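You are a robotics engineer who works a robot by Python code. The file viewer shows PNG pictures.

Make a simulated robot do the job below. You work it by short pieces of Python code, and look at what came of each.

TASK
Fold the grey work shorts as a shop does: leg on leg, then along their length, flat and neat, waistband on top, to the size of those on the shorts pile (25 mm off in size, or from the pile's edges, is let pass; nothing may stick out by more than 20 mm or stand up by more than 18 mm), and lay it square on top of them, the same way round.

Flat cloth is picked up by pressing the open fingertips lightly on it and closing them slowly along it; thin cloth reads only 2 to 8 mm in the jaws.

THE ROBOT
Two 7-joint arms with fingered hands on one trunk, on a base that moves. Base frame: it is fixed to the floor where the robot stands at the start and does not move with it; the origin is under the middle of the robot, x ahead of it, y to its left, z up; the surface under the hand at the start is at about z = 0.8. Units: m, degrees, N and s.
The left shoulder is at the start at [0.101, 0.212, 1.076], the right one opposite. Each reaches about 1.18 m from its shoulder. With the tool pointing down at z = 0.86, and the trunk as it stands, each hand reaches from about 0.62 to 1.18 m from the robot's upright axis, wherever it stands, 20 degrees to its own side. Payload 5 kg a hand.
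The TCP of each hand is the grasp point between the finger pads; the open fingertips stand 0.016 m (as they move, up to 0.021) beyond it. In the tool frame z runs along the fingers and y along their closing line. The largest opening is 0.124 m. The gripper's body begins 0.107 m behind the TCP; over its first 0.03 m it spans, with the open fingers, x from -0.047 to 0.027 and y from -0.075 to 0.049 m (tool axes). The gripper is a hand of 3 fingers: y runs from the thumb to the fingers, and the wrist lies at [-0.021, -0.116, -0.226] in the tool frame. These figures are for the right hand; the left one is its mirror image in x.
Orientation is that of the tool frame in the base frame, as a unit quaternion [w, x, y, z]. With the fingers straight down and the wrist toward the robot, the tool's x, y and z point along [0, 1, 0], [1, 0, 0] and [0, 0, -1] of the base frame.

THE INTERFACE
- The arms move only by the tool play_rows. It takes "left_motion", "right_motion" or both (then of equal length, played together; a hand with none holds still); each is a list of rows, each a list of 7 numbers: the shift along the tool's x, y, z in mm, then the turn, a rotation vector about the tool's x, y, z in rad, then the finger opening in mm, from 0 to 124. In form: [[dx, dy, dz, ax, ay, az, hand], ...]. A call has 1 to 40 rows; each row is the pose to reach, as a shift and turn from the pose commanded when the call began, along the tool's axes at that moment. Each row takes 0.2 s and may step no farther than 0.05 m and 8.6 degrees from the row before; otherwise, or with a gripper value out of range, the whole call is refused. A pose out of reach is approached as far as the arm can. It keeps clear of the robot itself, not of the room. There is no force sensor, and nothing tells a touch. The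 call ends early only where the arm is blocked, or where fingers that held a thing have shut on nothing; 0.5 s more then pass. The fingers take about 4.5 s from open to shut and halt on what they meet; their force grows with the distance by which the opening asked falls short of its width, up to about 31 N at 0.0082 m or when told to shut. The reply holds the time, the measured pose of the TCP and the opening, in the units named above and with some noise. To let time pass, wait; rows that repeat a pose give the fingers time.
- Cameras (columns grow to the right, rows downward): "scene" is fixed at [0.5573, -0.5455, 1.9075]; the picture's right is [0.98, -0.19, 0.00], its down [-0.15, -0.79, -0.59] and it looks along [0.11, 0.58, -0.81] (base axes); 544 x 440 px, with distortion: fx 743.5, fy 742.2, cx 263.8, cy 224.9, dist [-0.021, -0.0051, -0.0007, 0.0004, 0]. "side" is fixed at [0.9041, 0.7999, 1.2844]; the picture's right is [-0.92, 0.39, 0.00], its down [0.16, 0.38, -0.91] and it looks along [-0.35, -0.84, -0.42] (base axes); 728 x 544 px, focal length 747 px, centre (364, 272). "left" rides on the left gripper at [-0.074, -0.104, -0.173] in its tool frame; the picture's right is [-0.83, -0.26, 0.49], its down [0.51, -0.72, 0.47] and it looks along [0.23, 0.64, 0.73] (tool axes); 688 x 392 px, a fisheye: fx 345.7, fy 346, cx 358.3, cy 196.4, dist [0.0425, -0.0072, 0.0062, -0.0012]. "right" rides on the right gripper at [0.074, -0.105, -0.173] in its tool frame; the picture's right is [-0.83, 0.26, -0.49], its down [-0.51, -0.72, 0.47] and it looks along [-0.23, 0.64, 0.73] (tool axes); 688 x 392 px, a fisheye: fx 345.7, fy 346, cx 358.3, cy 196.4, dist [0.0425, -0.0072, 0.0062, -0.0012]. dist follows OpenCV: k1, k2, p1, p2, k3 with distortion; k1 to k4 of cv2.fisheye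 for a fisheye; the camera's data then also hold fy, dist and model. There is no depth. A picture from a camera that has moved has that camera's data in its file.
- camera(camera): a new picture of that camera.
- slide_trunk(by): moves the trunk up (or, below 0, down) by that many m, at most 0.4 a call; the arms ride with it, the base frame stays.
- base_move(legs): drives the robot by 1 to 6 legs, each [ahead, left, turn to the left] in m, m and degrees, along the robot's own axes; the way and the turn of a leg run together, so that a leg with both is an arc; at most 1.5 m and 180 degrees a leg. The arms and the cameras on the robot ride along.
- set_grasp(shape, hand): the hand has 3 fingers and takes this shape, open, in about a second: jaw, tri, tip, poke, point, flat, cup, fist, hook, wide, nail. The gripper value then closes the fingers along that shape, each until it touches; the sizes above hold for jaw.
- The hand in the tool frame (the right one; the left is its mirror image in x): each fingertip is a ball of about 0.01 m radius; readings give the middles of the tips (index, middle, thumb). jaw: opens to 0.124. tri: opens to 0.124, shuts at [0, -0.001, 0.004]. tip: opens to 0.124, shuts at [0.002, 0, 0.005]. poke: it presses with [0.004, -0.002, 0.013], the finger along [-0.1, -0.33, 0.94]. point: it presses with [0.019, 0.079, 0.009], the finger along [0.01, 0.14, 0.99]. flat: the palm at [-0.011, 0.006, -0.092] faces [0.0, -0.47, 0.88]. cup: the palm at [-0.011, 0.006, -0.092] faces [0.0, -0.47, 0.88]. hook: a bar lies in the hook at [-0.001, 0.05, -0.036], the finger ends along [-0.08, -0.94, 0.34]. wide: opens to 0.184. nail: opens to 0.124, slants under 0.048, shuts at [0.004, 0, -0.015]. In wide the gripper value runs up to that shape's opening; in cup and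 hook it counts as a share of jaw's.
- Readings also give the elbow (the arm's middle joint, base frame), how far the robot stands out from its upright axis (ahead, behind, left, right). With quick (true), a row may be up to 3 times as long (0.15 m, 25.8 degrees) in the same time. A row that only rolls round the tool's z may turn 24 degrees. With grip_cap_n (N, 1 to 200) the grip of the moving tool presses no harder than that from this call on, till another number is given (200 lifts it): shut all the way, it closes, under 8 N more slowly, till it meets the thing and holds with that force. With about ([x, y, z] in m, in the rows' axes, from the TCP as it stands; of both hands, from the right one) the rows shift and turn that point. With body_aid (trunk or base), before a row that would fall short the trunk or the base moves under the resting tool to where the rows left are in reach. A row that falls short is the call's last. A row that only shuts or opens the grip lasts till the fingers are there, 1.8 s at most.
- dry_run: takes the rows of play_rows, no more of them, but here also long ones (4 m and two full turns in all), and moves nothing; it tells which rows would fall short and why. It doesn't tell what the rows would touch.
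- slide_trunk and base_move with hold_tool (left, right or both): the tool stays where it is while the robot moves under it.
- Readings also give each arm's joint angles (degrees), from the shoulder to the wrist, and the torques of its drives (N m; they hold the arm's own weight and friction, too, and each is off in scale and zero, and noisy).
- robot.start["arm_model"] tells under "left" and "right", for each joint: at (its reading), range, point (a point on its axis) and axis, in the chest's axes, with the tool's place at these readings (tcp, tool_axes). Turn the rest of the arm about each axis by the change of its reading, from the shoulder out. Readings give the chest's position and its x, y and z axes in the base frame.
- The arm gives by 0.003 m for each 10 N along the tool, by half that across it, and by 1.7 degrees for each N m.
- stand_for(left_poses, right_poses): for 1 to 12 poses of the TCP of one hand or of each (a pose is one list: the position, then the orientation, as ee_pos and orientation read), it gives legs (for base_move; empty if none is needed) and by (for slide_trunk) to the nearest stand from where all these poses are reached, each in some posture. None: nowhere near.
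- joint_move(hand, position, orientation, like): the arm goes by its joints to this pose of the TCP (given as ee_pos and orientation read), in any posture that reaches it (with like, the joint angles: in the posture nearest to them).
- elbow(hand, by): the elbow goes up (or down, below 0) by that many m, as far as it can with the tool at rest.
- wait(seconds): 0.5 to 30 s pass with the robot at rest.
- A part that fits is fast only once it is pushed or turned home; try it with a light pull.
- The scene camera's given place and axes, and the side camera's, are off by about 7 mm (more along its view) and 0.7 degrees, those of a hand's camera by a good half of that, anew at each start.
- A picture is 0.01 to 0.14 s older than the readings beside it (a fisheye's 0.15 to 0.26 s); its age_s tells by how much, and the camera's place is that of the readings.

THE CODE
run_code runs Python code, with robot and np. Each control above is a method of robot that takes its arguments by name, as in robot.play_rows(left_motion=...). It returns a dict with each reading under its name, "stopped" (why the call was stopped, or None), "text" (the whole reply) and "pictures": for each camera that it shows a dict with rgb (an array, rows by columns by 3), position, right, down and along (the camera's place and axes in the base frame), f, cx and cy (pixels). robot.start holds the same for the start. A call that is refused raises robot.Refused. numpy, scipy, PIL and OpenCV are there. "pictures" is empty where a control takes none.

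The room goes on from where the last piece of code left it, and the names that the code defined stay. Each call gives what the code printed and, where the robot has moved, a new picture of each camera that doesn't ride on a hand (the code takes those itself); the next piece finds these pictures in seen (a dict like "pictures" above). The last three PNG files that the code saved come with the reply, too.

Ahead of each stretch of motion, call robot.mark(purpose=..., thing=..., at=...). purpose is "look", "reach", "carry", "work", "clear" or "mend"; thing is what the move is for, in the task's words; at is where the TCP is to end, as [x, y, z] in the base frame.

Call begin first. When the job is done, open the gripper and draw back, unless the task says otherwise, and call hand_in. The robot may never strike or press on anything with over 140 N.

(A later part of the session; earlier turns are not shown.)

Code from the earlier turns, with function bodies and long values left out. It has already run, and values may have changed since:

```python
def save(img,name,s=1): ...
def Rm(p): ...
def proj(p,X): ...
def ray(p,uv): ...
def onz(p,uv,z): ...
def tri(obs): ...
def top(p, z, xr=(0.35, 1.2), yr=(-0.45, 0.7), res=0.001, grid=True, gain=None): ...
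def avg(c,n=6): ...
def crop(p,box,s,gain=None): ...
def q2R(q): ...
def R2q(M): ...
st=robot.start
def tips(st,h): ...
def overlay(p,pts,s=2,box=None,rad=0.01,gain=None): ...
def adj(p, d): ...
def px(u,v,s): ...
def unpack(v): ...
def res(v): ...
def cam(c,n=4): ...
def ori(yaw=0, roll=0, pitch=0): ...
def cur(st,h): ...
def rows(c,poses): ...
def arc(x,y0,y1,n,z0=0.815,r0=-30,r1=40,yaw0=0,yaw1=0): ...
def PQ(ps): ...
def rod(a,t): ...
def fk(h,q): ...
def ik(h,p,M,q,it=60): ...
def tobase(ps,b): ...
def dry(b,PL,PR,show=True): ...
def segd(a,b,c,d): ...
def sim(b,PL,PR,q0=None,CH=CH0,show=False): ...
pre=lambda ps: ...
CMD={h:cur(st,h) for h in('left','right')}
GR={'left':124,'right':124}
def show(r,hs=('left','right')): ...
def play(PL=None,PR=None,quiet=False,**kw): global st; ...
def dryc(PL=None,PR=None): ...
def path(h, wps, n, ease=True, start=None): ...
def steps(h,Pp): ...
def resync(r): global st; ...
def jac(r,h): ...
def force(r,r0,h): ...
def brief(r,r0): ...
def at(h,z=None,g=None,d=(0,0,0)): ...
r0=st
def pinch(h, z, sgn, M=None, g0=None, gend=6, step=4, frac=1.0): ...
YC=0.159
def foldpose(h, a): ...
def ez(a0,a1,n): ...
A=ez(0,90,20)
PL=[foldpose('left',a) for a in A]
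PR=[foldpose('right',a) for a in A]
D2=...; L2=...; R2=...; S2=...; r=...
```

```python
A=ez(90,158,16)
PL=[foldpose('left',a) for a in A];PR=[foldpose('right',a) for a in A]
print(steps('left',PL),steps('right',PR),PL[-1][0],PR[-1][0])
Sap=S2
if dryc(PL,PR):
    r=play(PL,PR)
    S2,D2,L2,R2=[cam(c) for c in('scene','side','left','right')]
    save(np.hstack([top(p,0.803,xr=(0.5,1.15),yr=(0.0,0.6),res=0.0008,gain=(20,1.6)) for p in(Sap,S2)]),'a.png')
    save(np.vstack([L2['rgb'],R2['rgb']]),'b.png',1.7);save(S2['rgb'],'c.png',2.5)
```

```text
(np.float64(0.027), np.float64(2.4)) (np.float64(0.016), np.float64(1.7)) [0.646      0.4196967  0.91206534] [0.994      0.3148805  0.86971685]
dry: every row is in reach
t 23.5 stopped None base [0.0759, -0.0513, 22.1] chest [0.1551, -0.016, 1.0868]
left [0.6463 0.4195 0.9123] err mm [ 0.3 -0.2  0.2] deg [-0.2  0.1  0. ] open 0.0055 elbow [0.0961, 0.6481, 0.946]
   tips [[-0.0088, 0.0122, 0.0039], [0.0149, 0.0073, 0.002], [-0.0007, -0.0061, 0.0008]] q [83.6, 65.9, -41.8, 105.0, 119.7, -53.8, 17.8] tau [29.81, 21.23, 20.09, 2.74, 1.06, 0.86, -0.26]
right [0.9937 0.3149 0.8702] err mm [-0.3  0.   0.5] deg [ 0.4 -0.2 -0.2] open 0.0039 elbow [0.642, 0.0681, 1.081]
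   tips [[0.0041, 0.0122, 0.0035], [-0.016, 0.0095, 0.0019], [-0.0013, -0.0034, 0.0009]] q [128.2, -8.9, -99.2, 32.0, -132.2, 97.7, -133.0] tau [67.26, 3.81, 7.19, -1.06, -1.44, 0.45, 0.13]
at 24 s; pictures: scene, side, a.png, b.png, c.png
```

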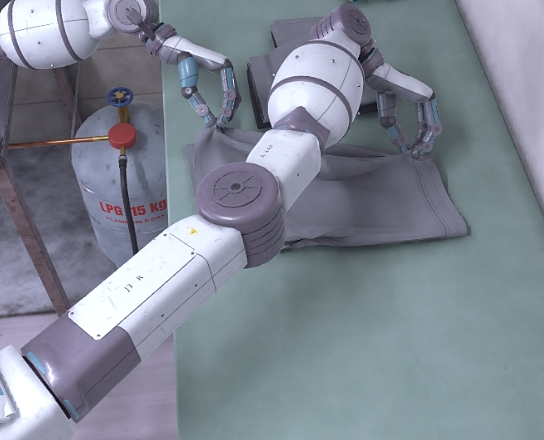

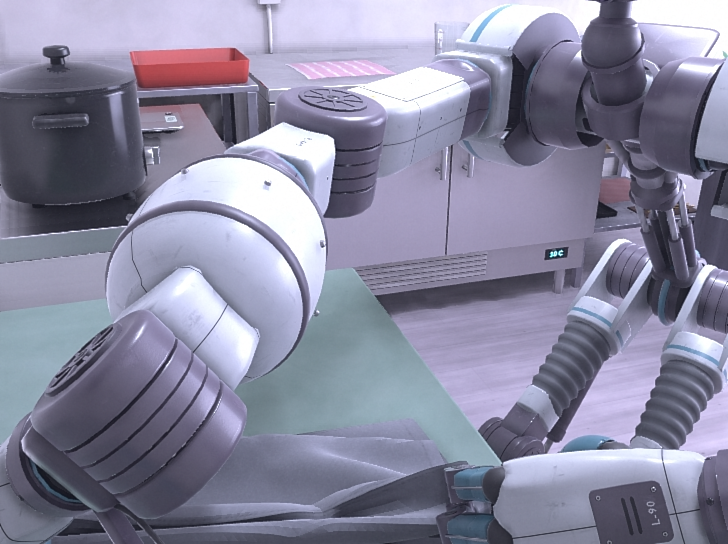

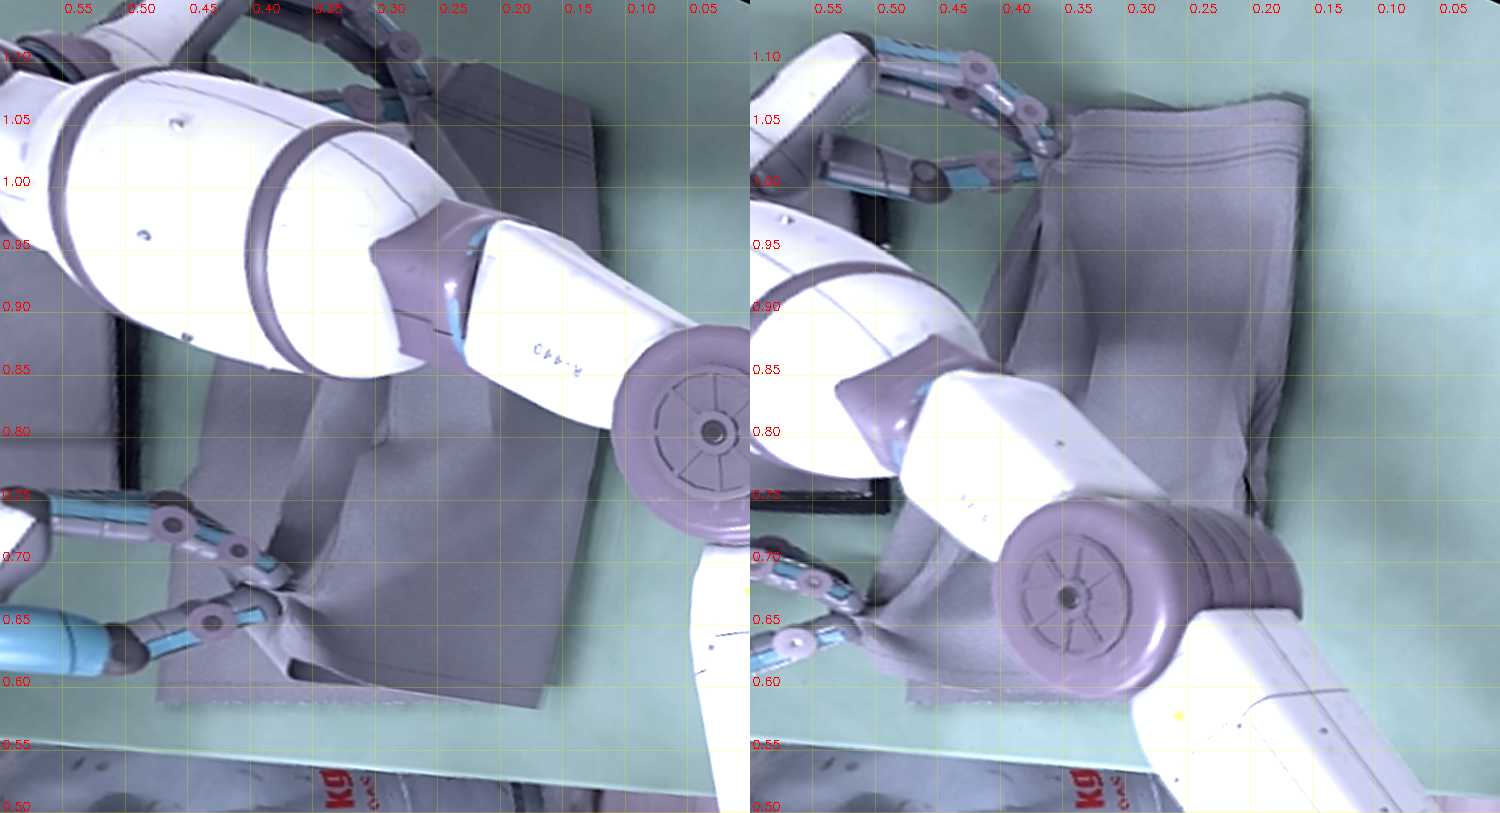

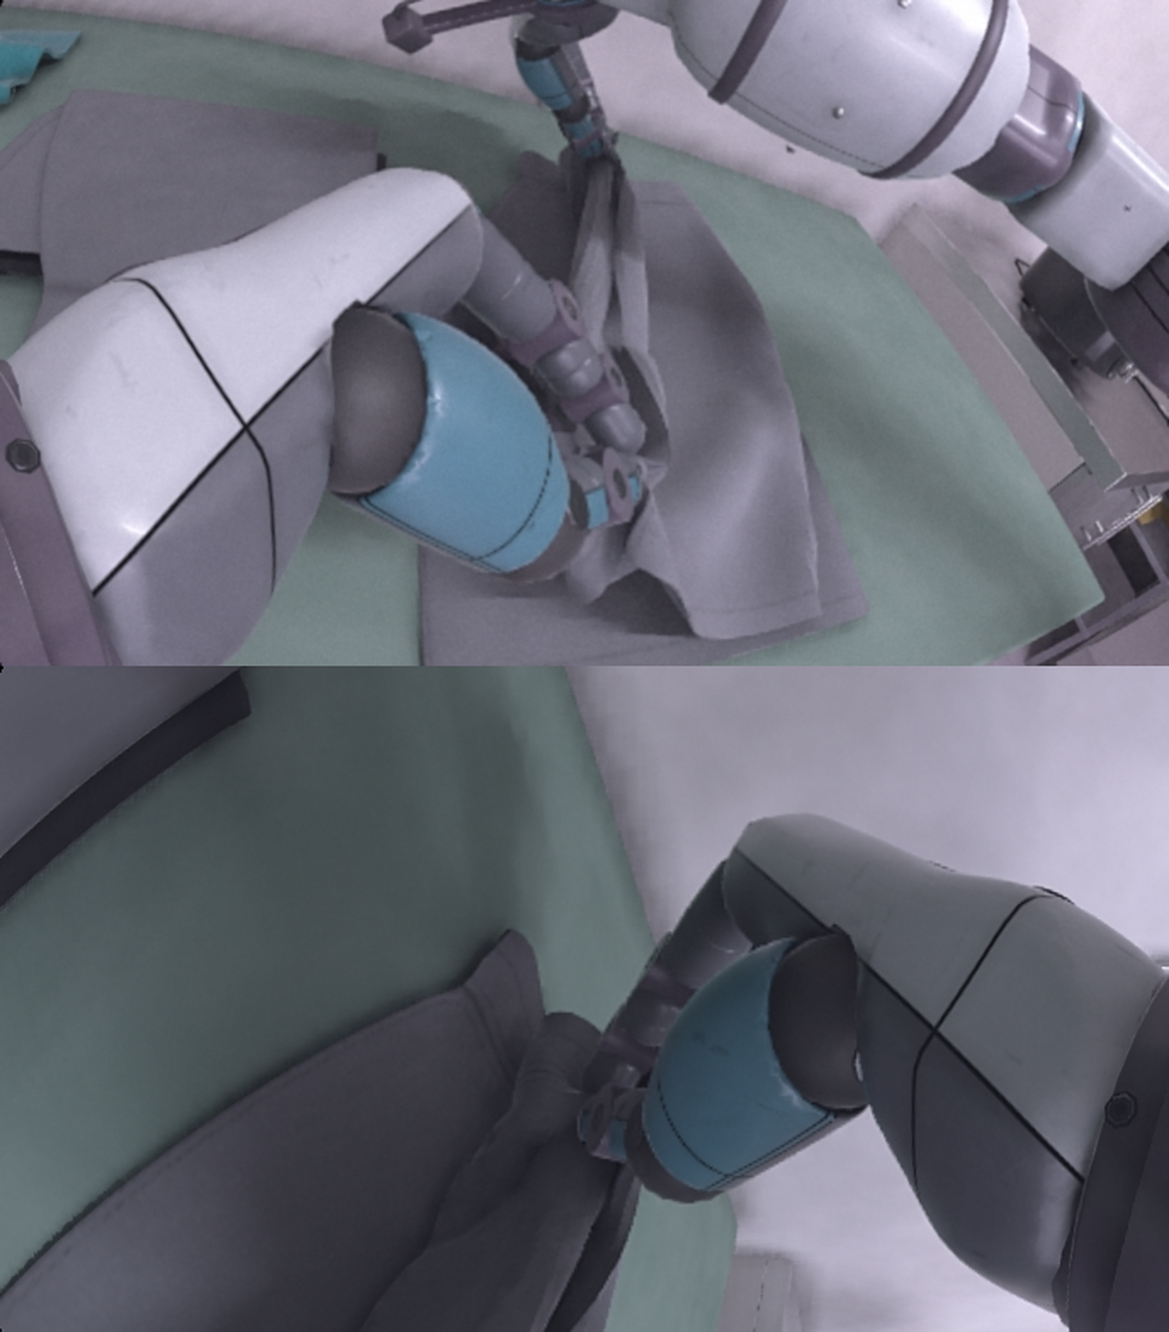

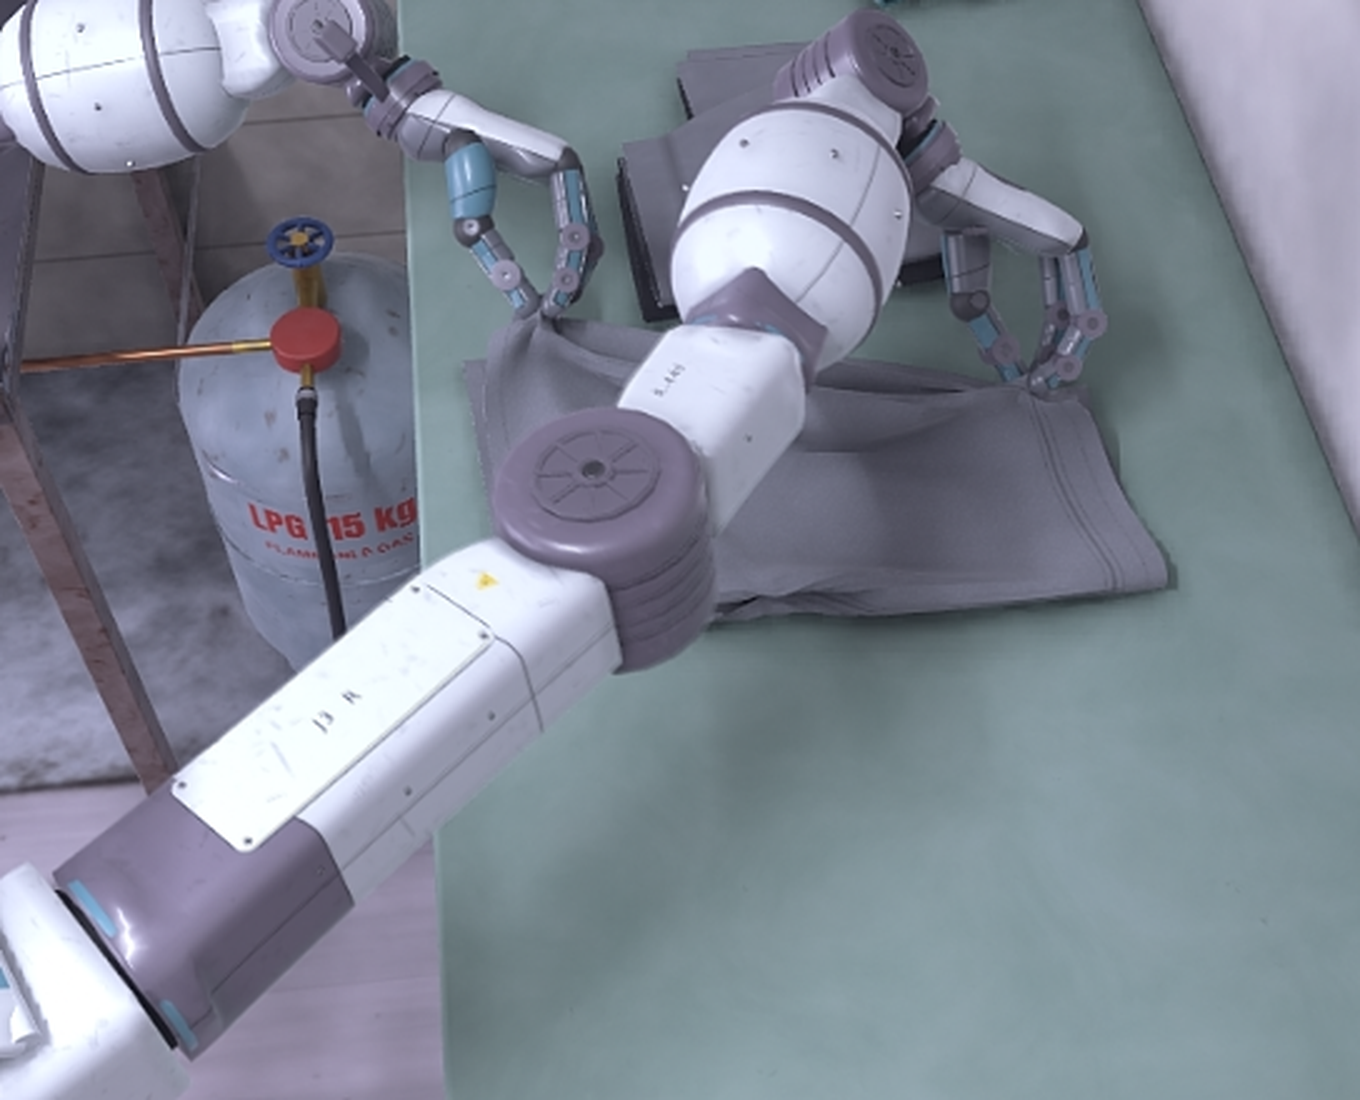

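```python
save(np.hstack([top(p,0.806,xr=(0.5,1.15),yr=(0.1,0.55),res=0.0007,gain=(20,1.7)) for p in(L2,D2)]),'a.png')
save(crop(L2,(300,80,560,392),4,(20,1.7)),'b.png')
save(crop(D2,(160,380,560,544),3.5,(20,1.5)),'c.png')
```

```text
at 24 s; pictures: a.png, b.png, c.png
```

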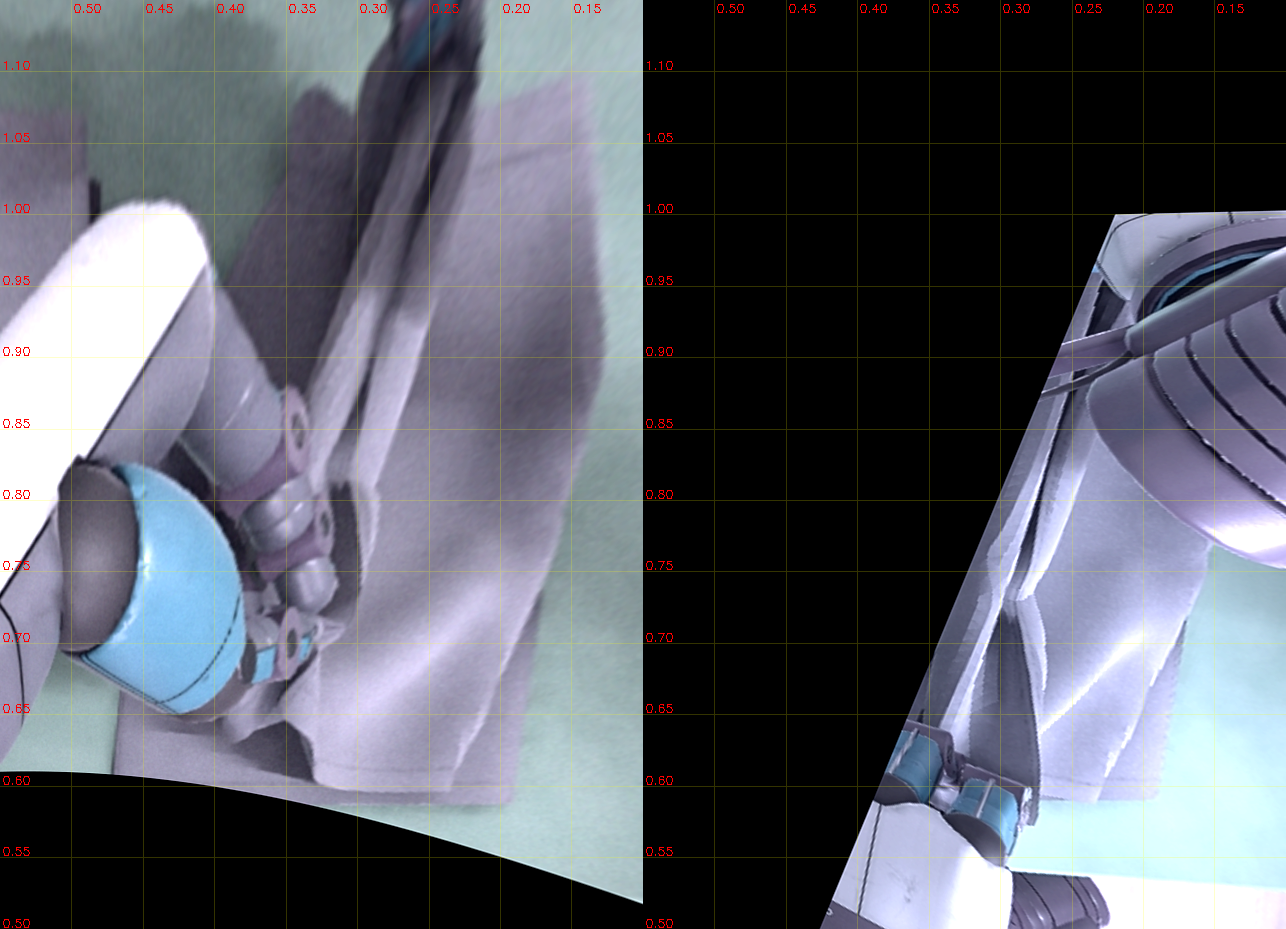

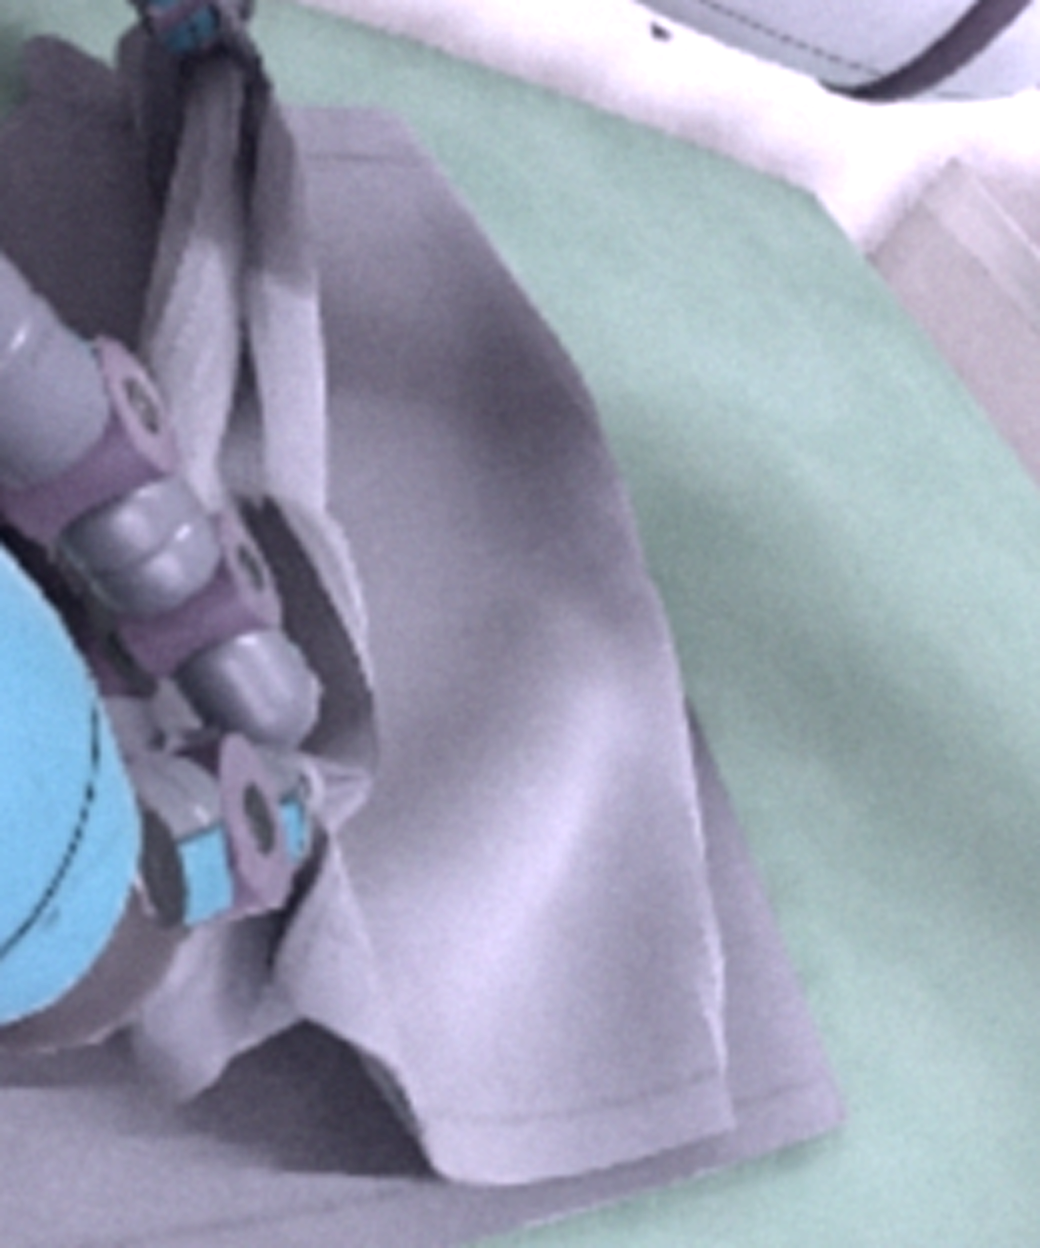

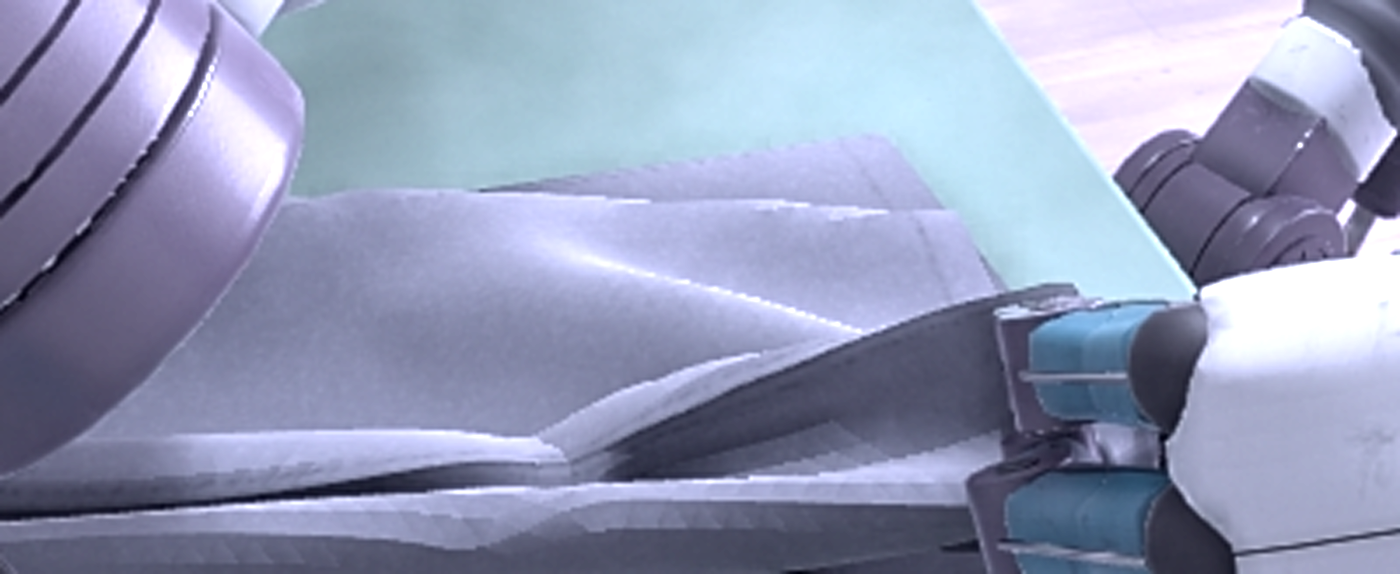

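```python
PL=path('left',[([0.645,0.335,0.995],ori(0,58),0),([0.643,0.245,1.052],ori(0,62),0)],12)
PR=path('right',[([0.994,0.275,0.912],ori(0,42),0),([0.994,0.222,0.945],ori(0,45),0)],12)
print(steps('left',PL),steps('right',PR))
if dryc(PL,PR):
    robot.mark(purpose='mend',thing="grey work shorts: line the right leg's hem up with the left leg",at=[0.643,0.245,1.052])
    r=play(PL,PR)
    S2,D2,L2,R2=[cam(c) for c in('scene','side','left','right')]
    save(np.vstack([L2['rgb'],R2['rgb']]),'a.png',1.7);save(D2['rgb'],'b.png',2);save(S2['rgb'],'c.png',2.5)
```

```text
(np.float64(0.025), np.float64(0.9)) (np.float64(0.013), np.float64(0.6))
dry: every row is in reach
t 27.0 stopped None base [0.0759, -0.0513, 22.1] chest [0.1548, -0.0164, 1.0884]
left [0.6432 0.2449 1.052 ] err mm [ 0.2 -0.1  0. ] deg [0.1 0.3 0.1] open 0.0055 elbow [0.1672, 0.6479, 0.971]
   tips [[-0.0088, 0.0122, 0.0039], [0.0149, 0.0073, 0.002], [-0.0007, -0.0061, 0.0008]] q [97.8, 59.7, -46.3, 121.1, 107.2, -47.6, 52.1] tau [30.23, 12.92, 19.27, 0.14, 0.64, 1.88, -0.34]
right [0.9939 0.2219 0.9452] err mm [-0.1 -0.1  0.2] deg [ 0.   0.3 -0. ] open 0.0039 elbow [0.6931, -0.0358, 1.131]
   tips [[0.0041, 0.0122, 0.0035], [-0.016, 0.0095, 0.0019], [-0.0013, -0.0034, 0.0009]] q [133.9, 5.2, -98.7, 53.9, -132.1, 107.5, -133.6] tau [66.47, 3.51, 10.82, -2.17, -1.12, 0.9, -0.11]
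at 28 s; pictures: scene, side, a.png, b.png, c.png
```

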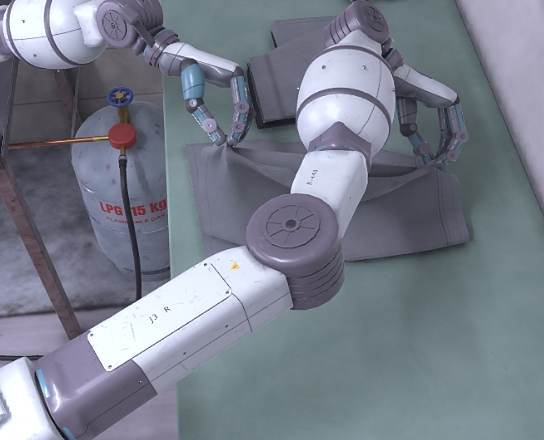

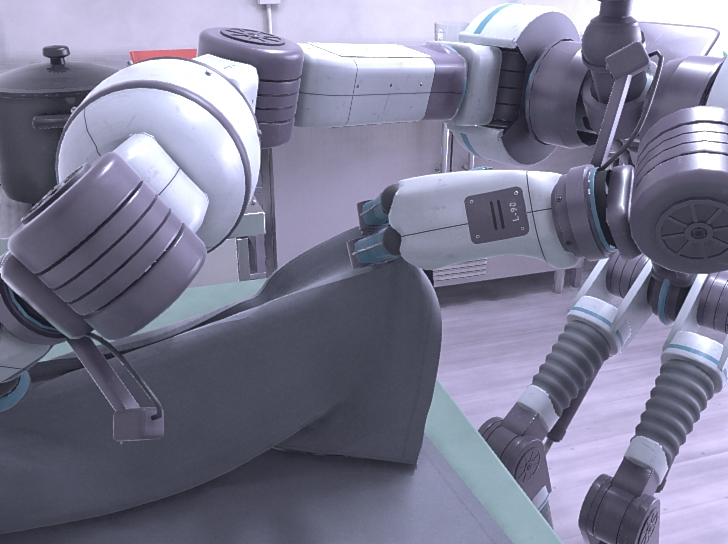

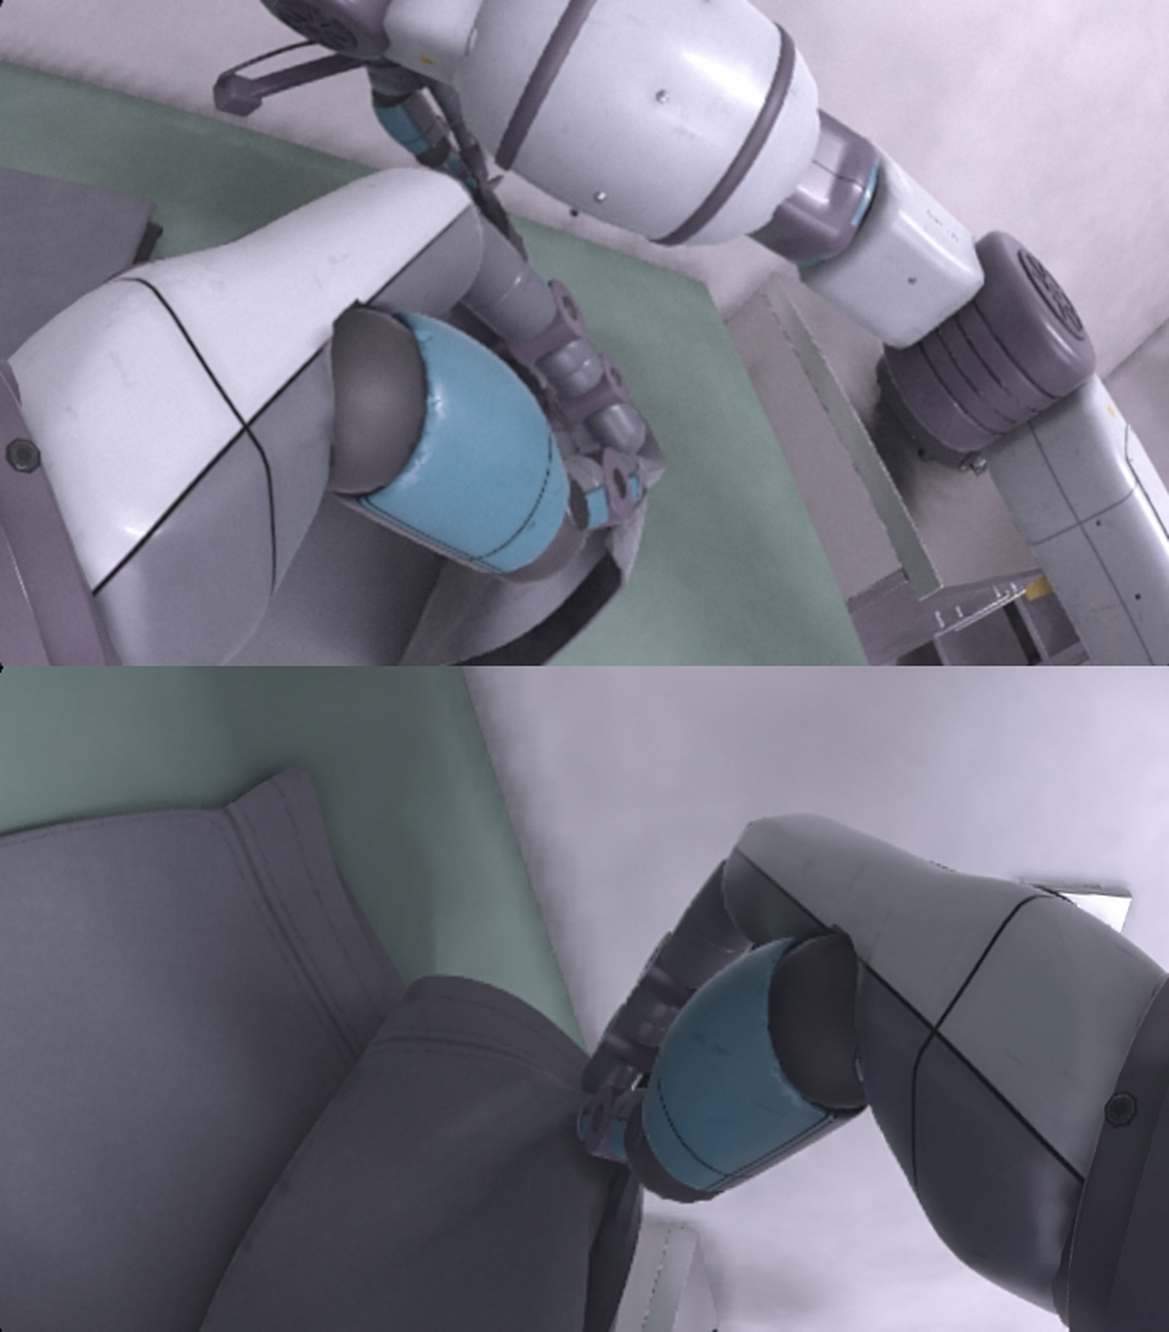

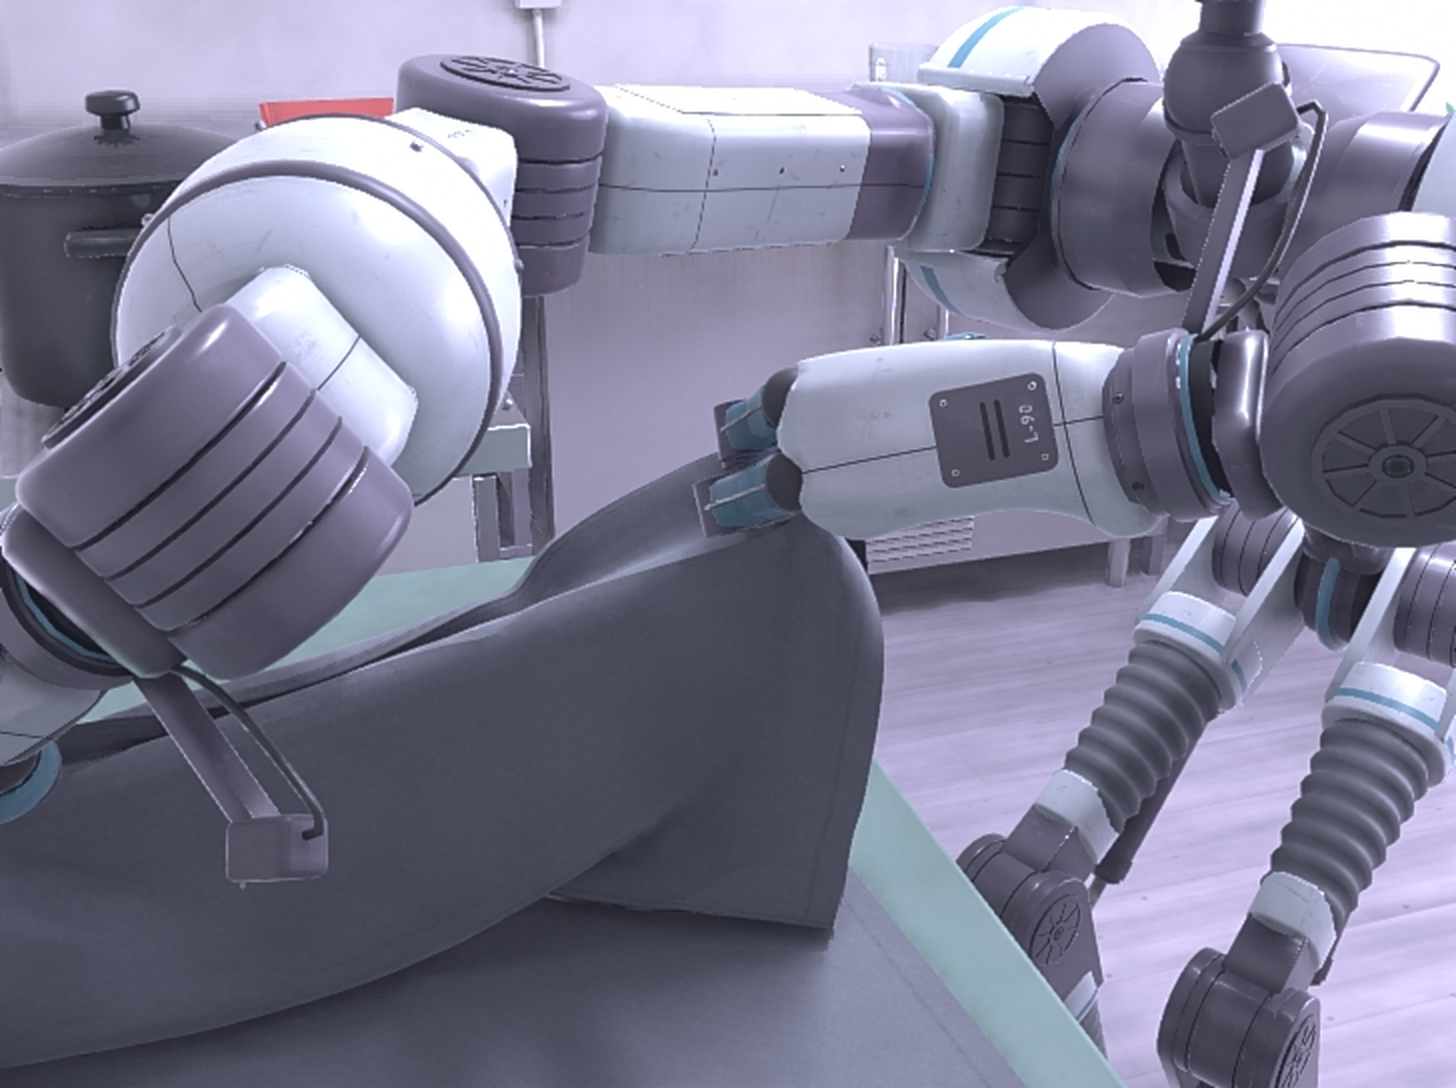

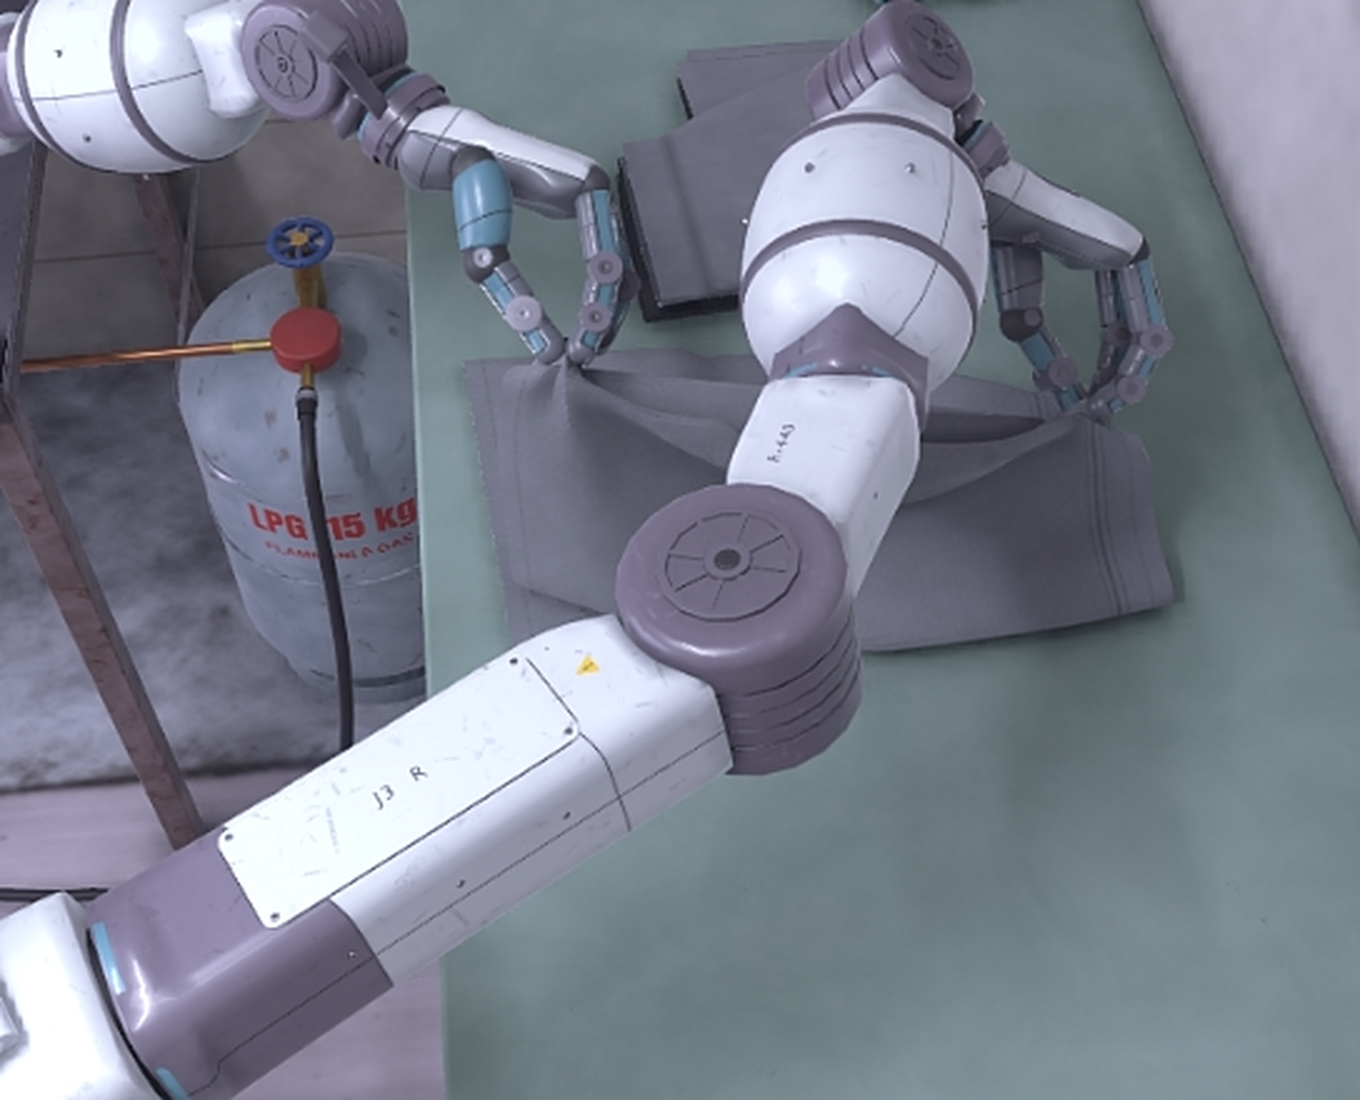

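```python
print('top inner corner',tri([(S2,px(512,580,2.5)),(D2,px(833,930,2))]))
print('base hem outer',onz(S2,px(463,362,2.5),0.803), 'base waist corner',onz(R2,px(295,768-392*1.7,1.7),0.812),onz(R2,px(225,806-392*1.7,1.7),0.805))
print('waist fold',onz(S2,px(1173,603,2.5),0.81),onz(S2,px(880,650,2.5),0.808))
save(crop(S2,(170,130,330,280),7,(20,1.8)),'a.png')
```

```text
top inner corner (array([0.60563756, 0.2539014 , 0.79641952]), [array([5.1, 1.2]), array([ 9.3, -1.9])])
base hem outer [[0.58874229 0.47367237 0.803     ]] base waist corner [[1.0661915  0.34333615 0.812     ]] [[1.02998468 0.34797564 0.805     ]]
waist fold [[1.06041576 0.13690522 0.81      ]] [[0.84344075 0.13941994 0.808     ]]
at 28 s; pictures: a.png
```

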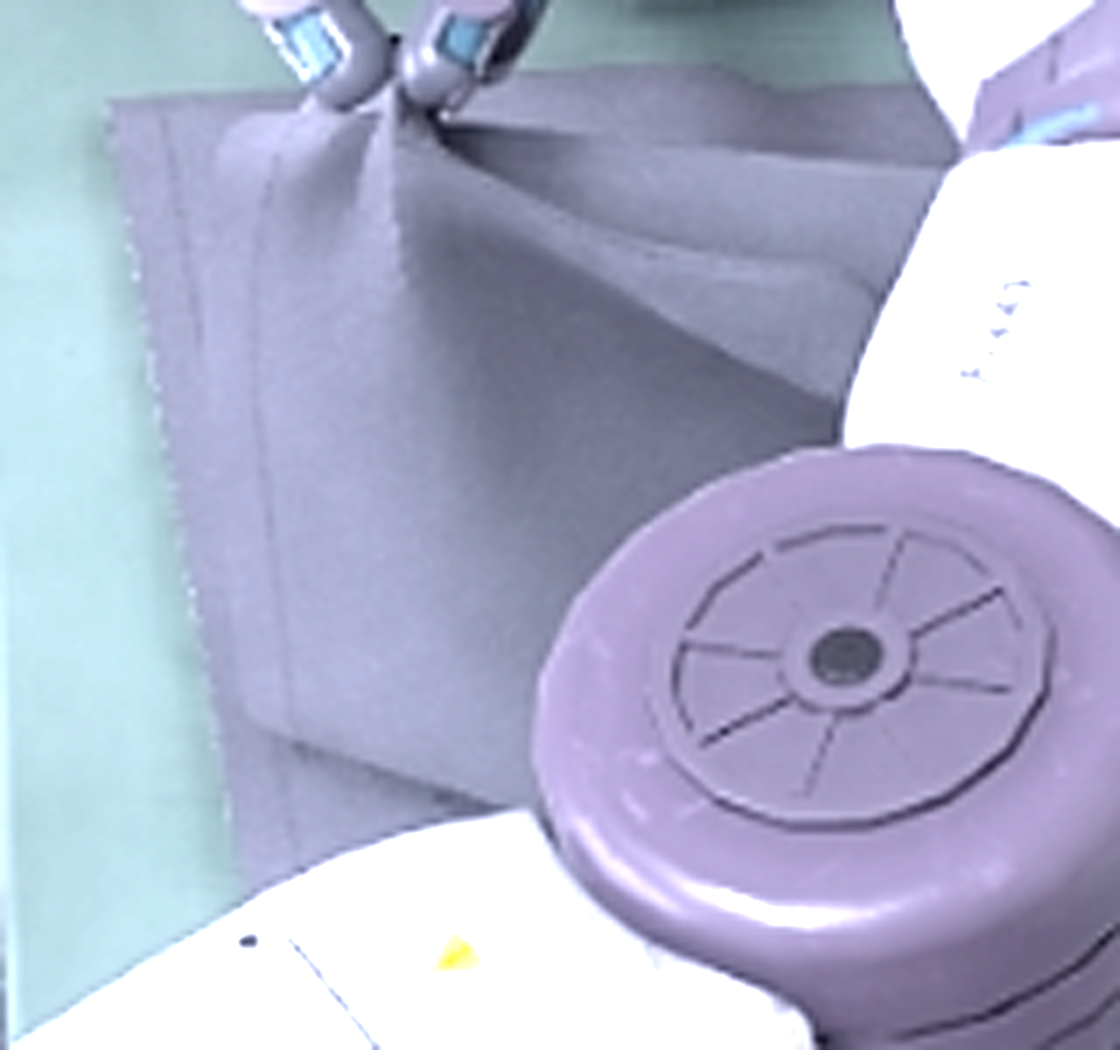

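```python
PL=path('left',[([0.640,0.225,1.072],ori(0,62),0),([0.638,0.195,1.076],ori(0,62),0)],6)
PR=path('right',[([0.996,0.205,0.956],ori(0,45),0),([0.996,0.185,0.961],ori(0,45),0)],6)
if dryc(PL,PR):
    r=play(PL,PR)
    S2,D2=[cam(c) for c in('scene','side')]
    save(crop(S2,(170,130,330,290),6,(20,1.8)),'a.png');save(D2['rgb'],'b.png',2)
```

```text
dry: every row is in reach
t 29.7 stopped None base [0.0759, -0.0513, 22.1] chest [0.1548, -0.0163, 1.0873]
left [0.6383 0.1948 1.0759] err mm [ 0.3 -0.2 -0.1] deg [0.1 0.2 0.2] open 0.0055 elbow [0.1991, 0.6429, 0.9791]
   tips [[-0.0088, 0.0122, 0.0039], [0.0149, 0.0073, 0.002], [-0.0007, -0.0061, 0.0008]] q [102.3, 56.5, -48.2, 124.8, 100.5, -47.5, 62.8] tau [31.05, 10.47, 18.58, -0.52, 0.6, 2.03, -0.3]
right [0.9956 0.1854 0.962 ] err mm [-0.4  0.4  1. ] deg [ 0.   0.3 -0. ] open 0.0039 elbow [0.7031, -0.076, 1.155]
   tips [[0.0041, 0.0122, 0.0035], [-0.016, 0.0095, 0.0019], [-0.0013, -0.0034, 0.0009]] q [137.2, 10.0, -101.8, 60.5, -128.1, 107.7, -131.9] tau [65.37, 4.02, 13.32, -2.72, -1.36, 0.49, -0.14]
at 31 s; pictures: scene, side, a.png, b.png
```

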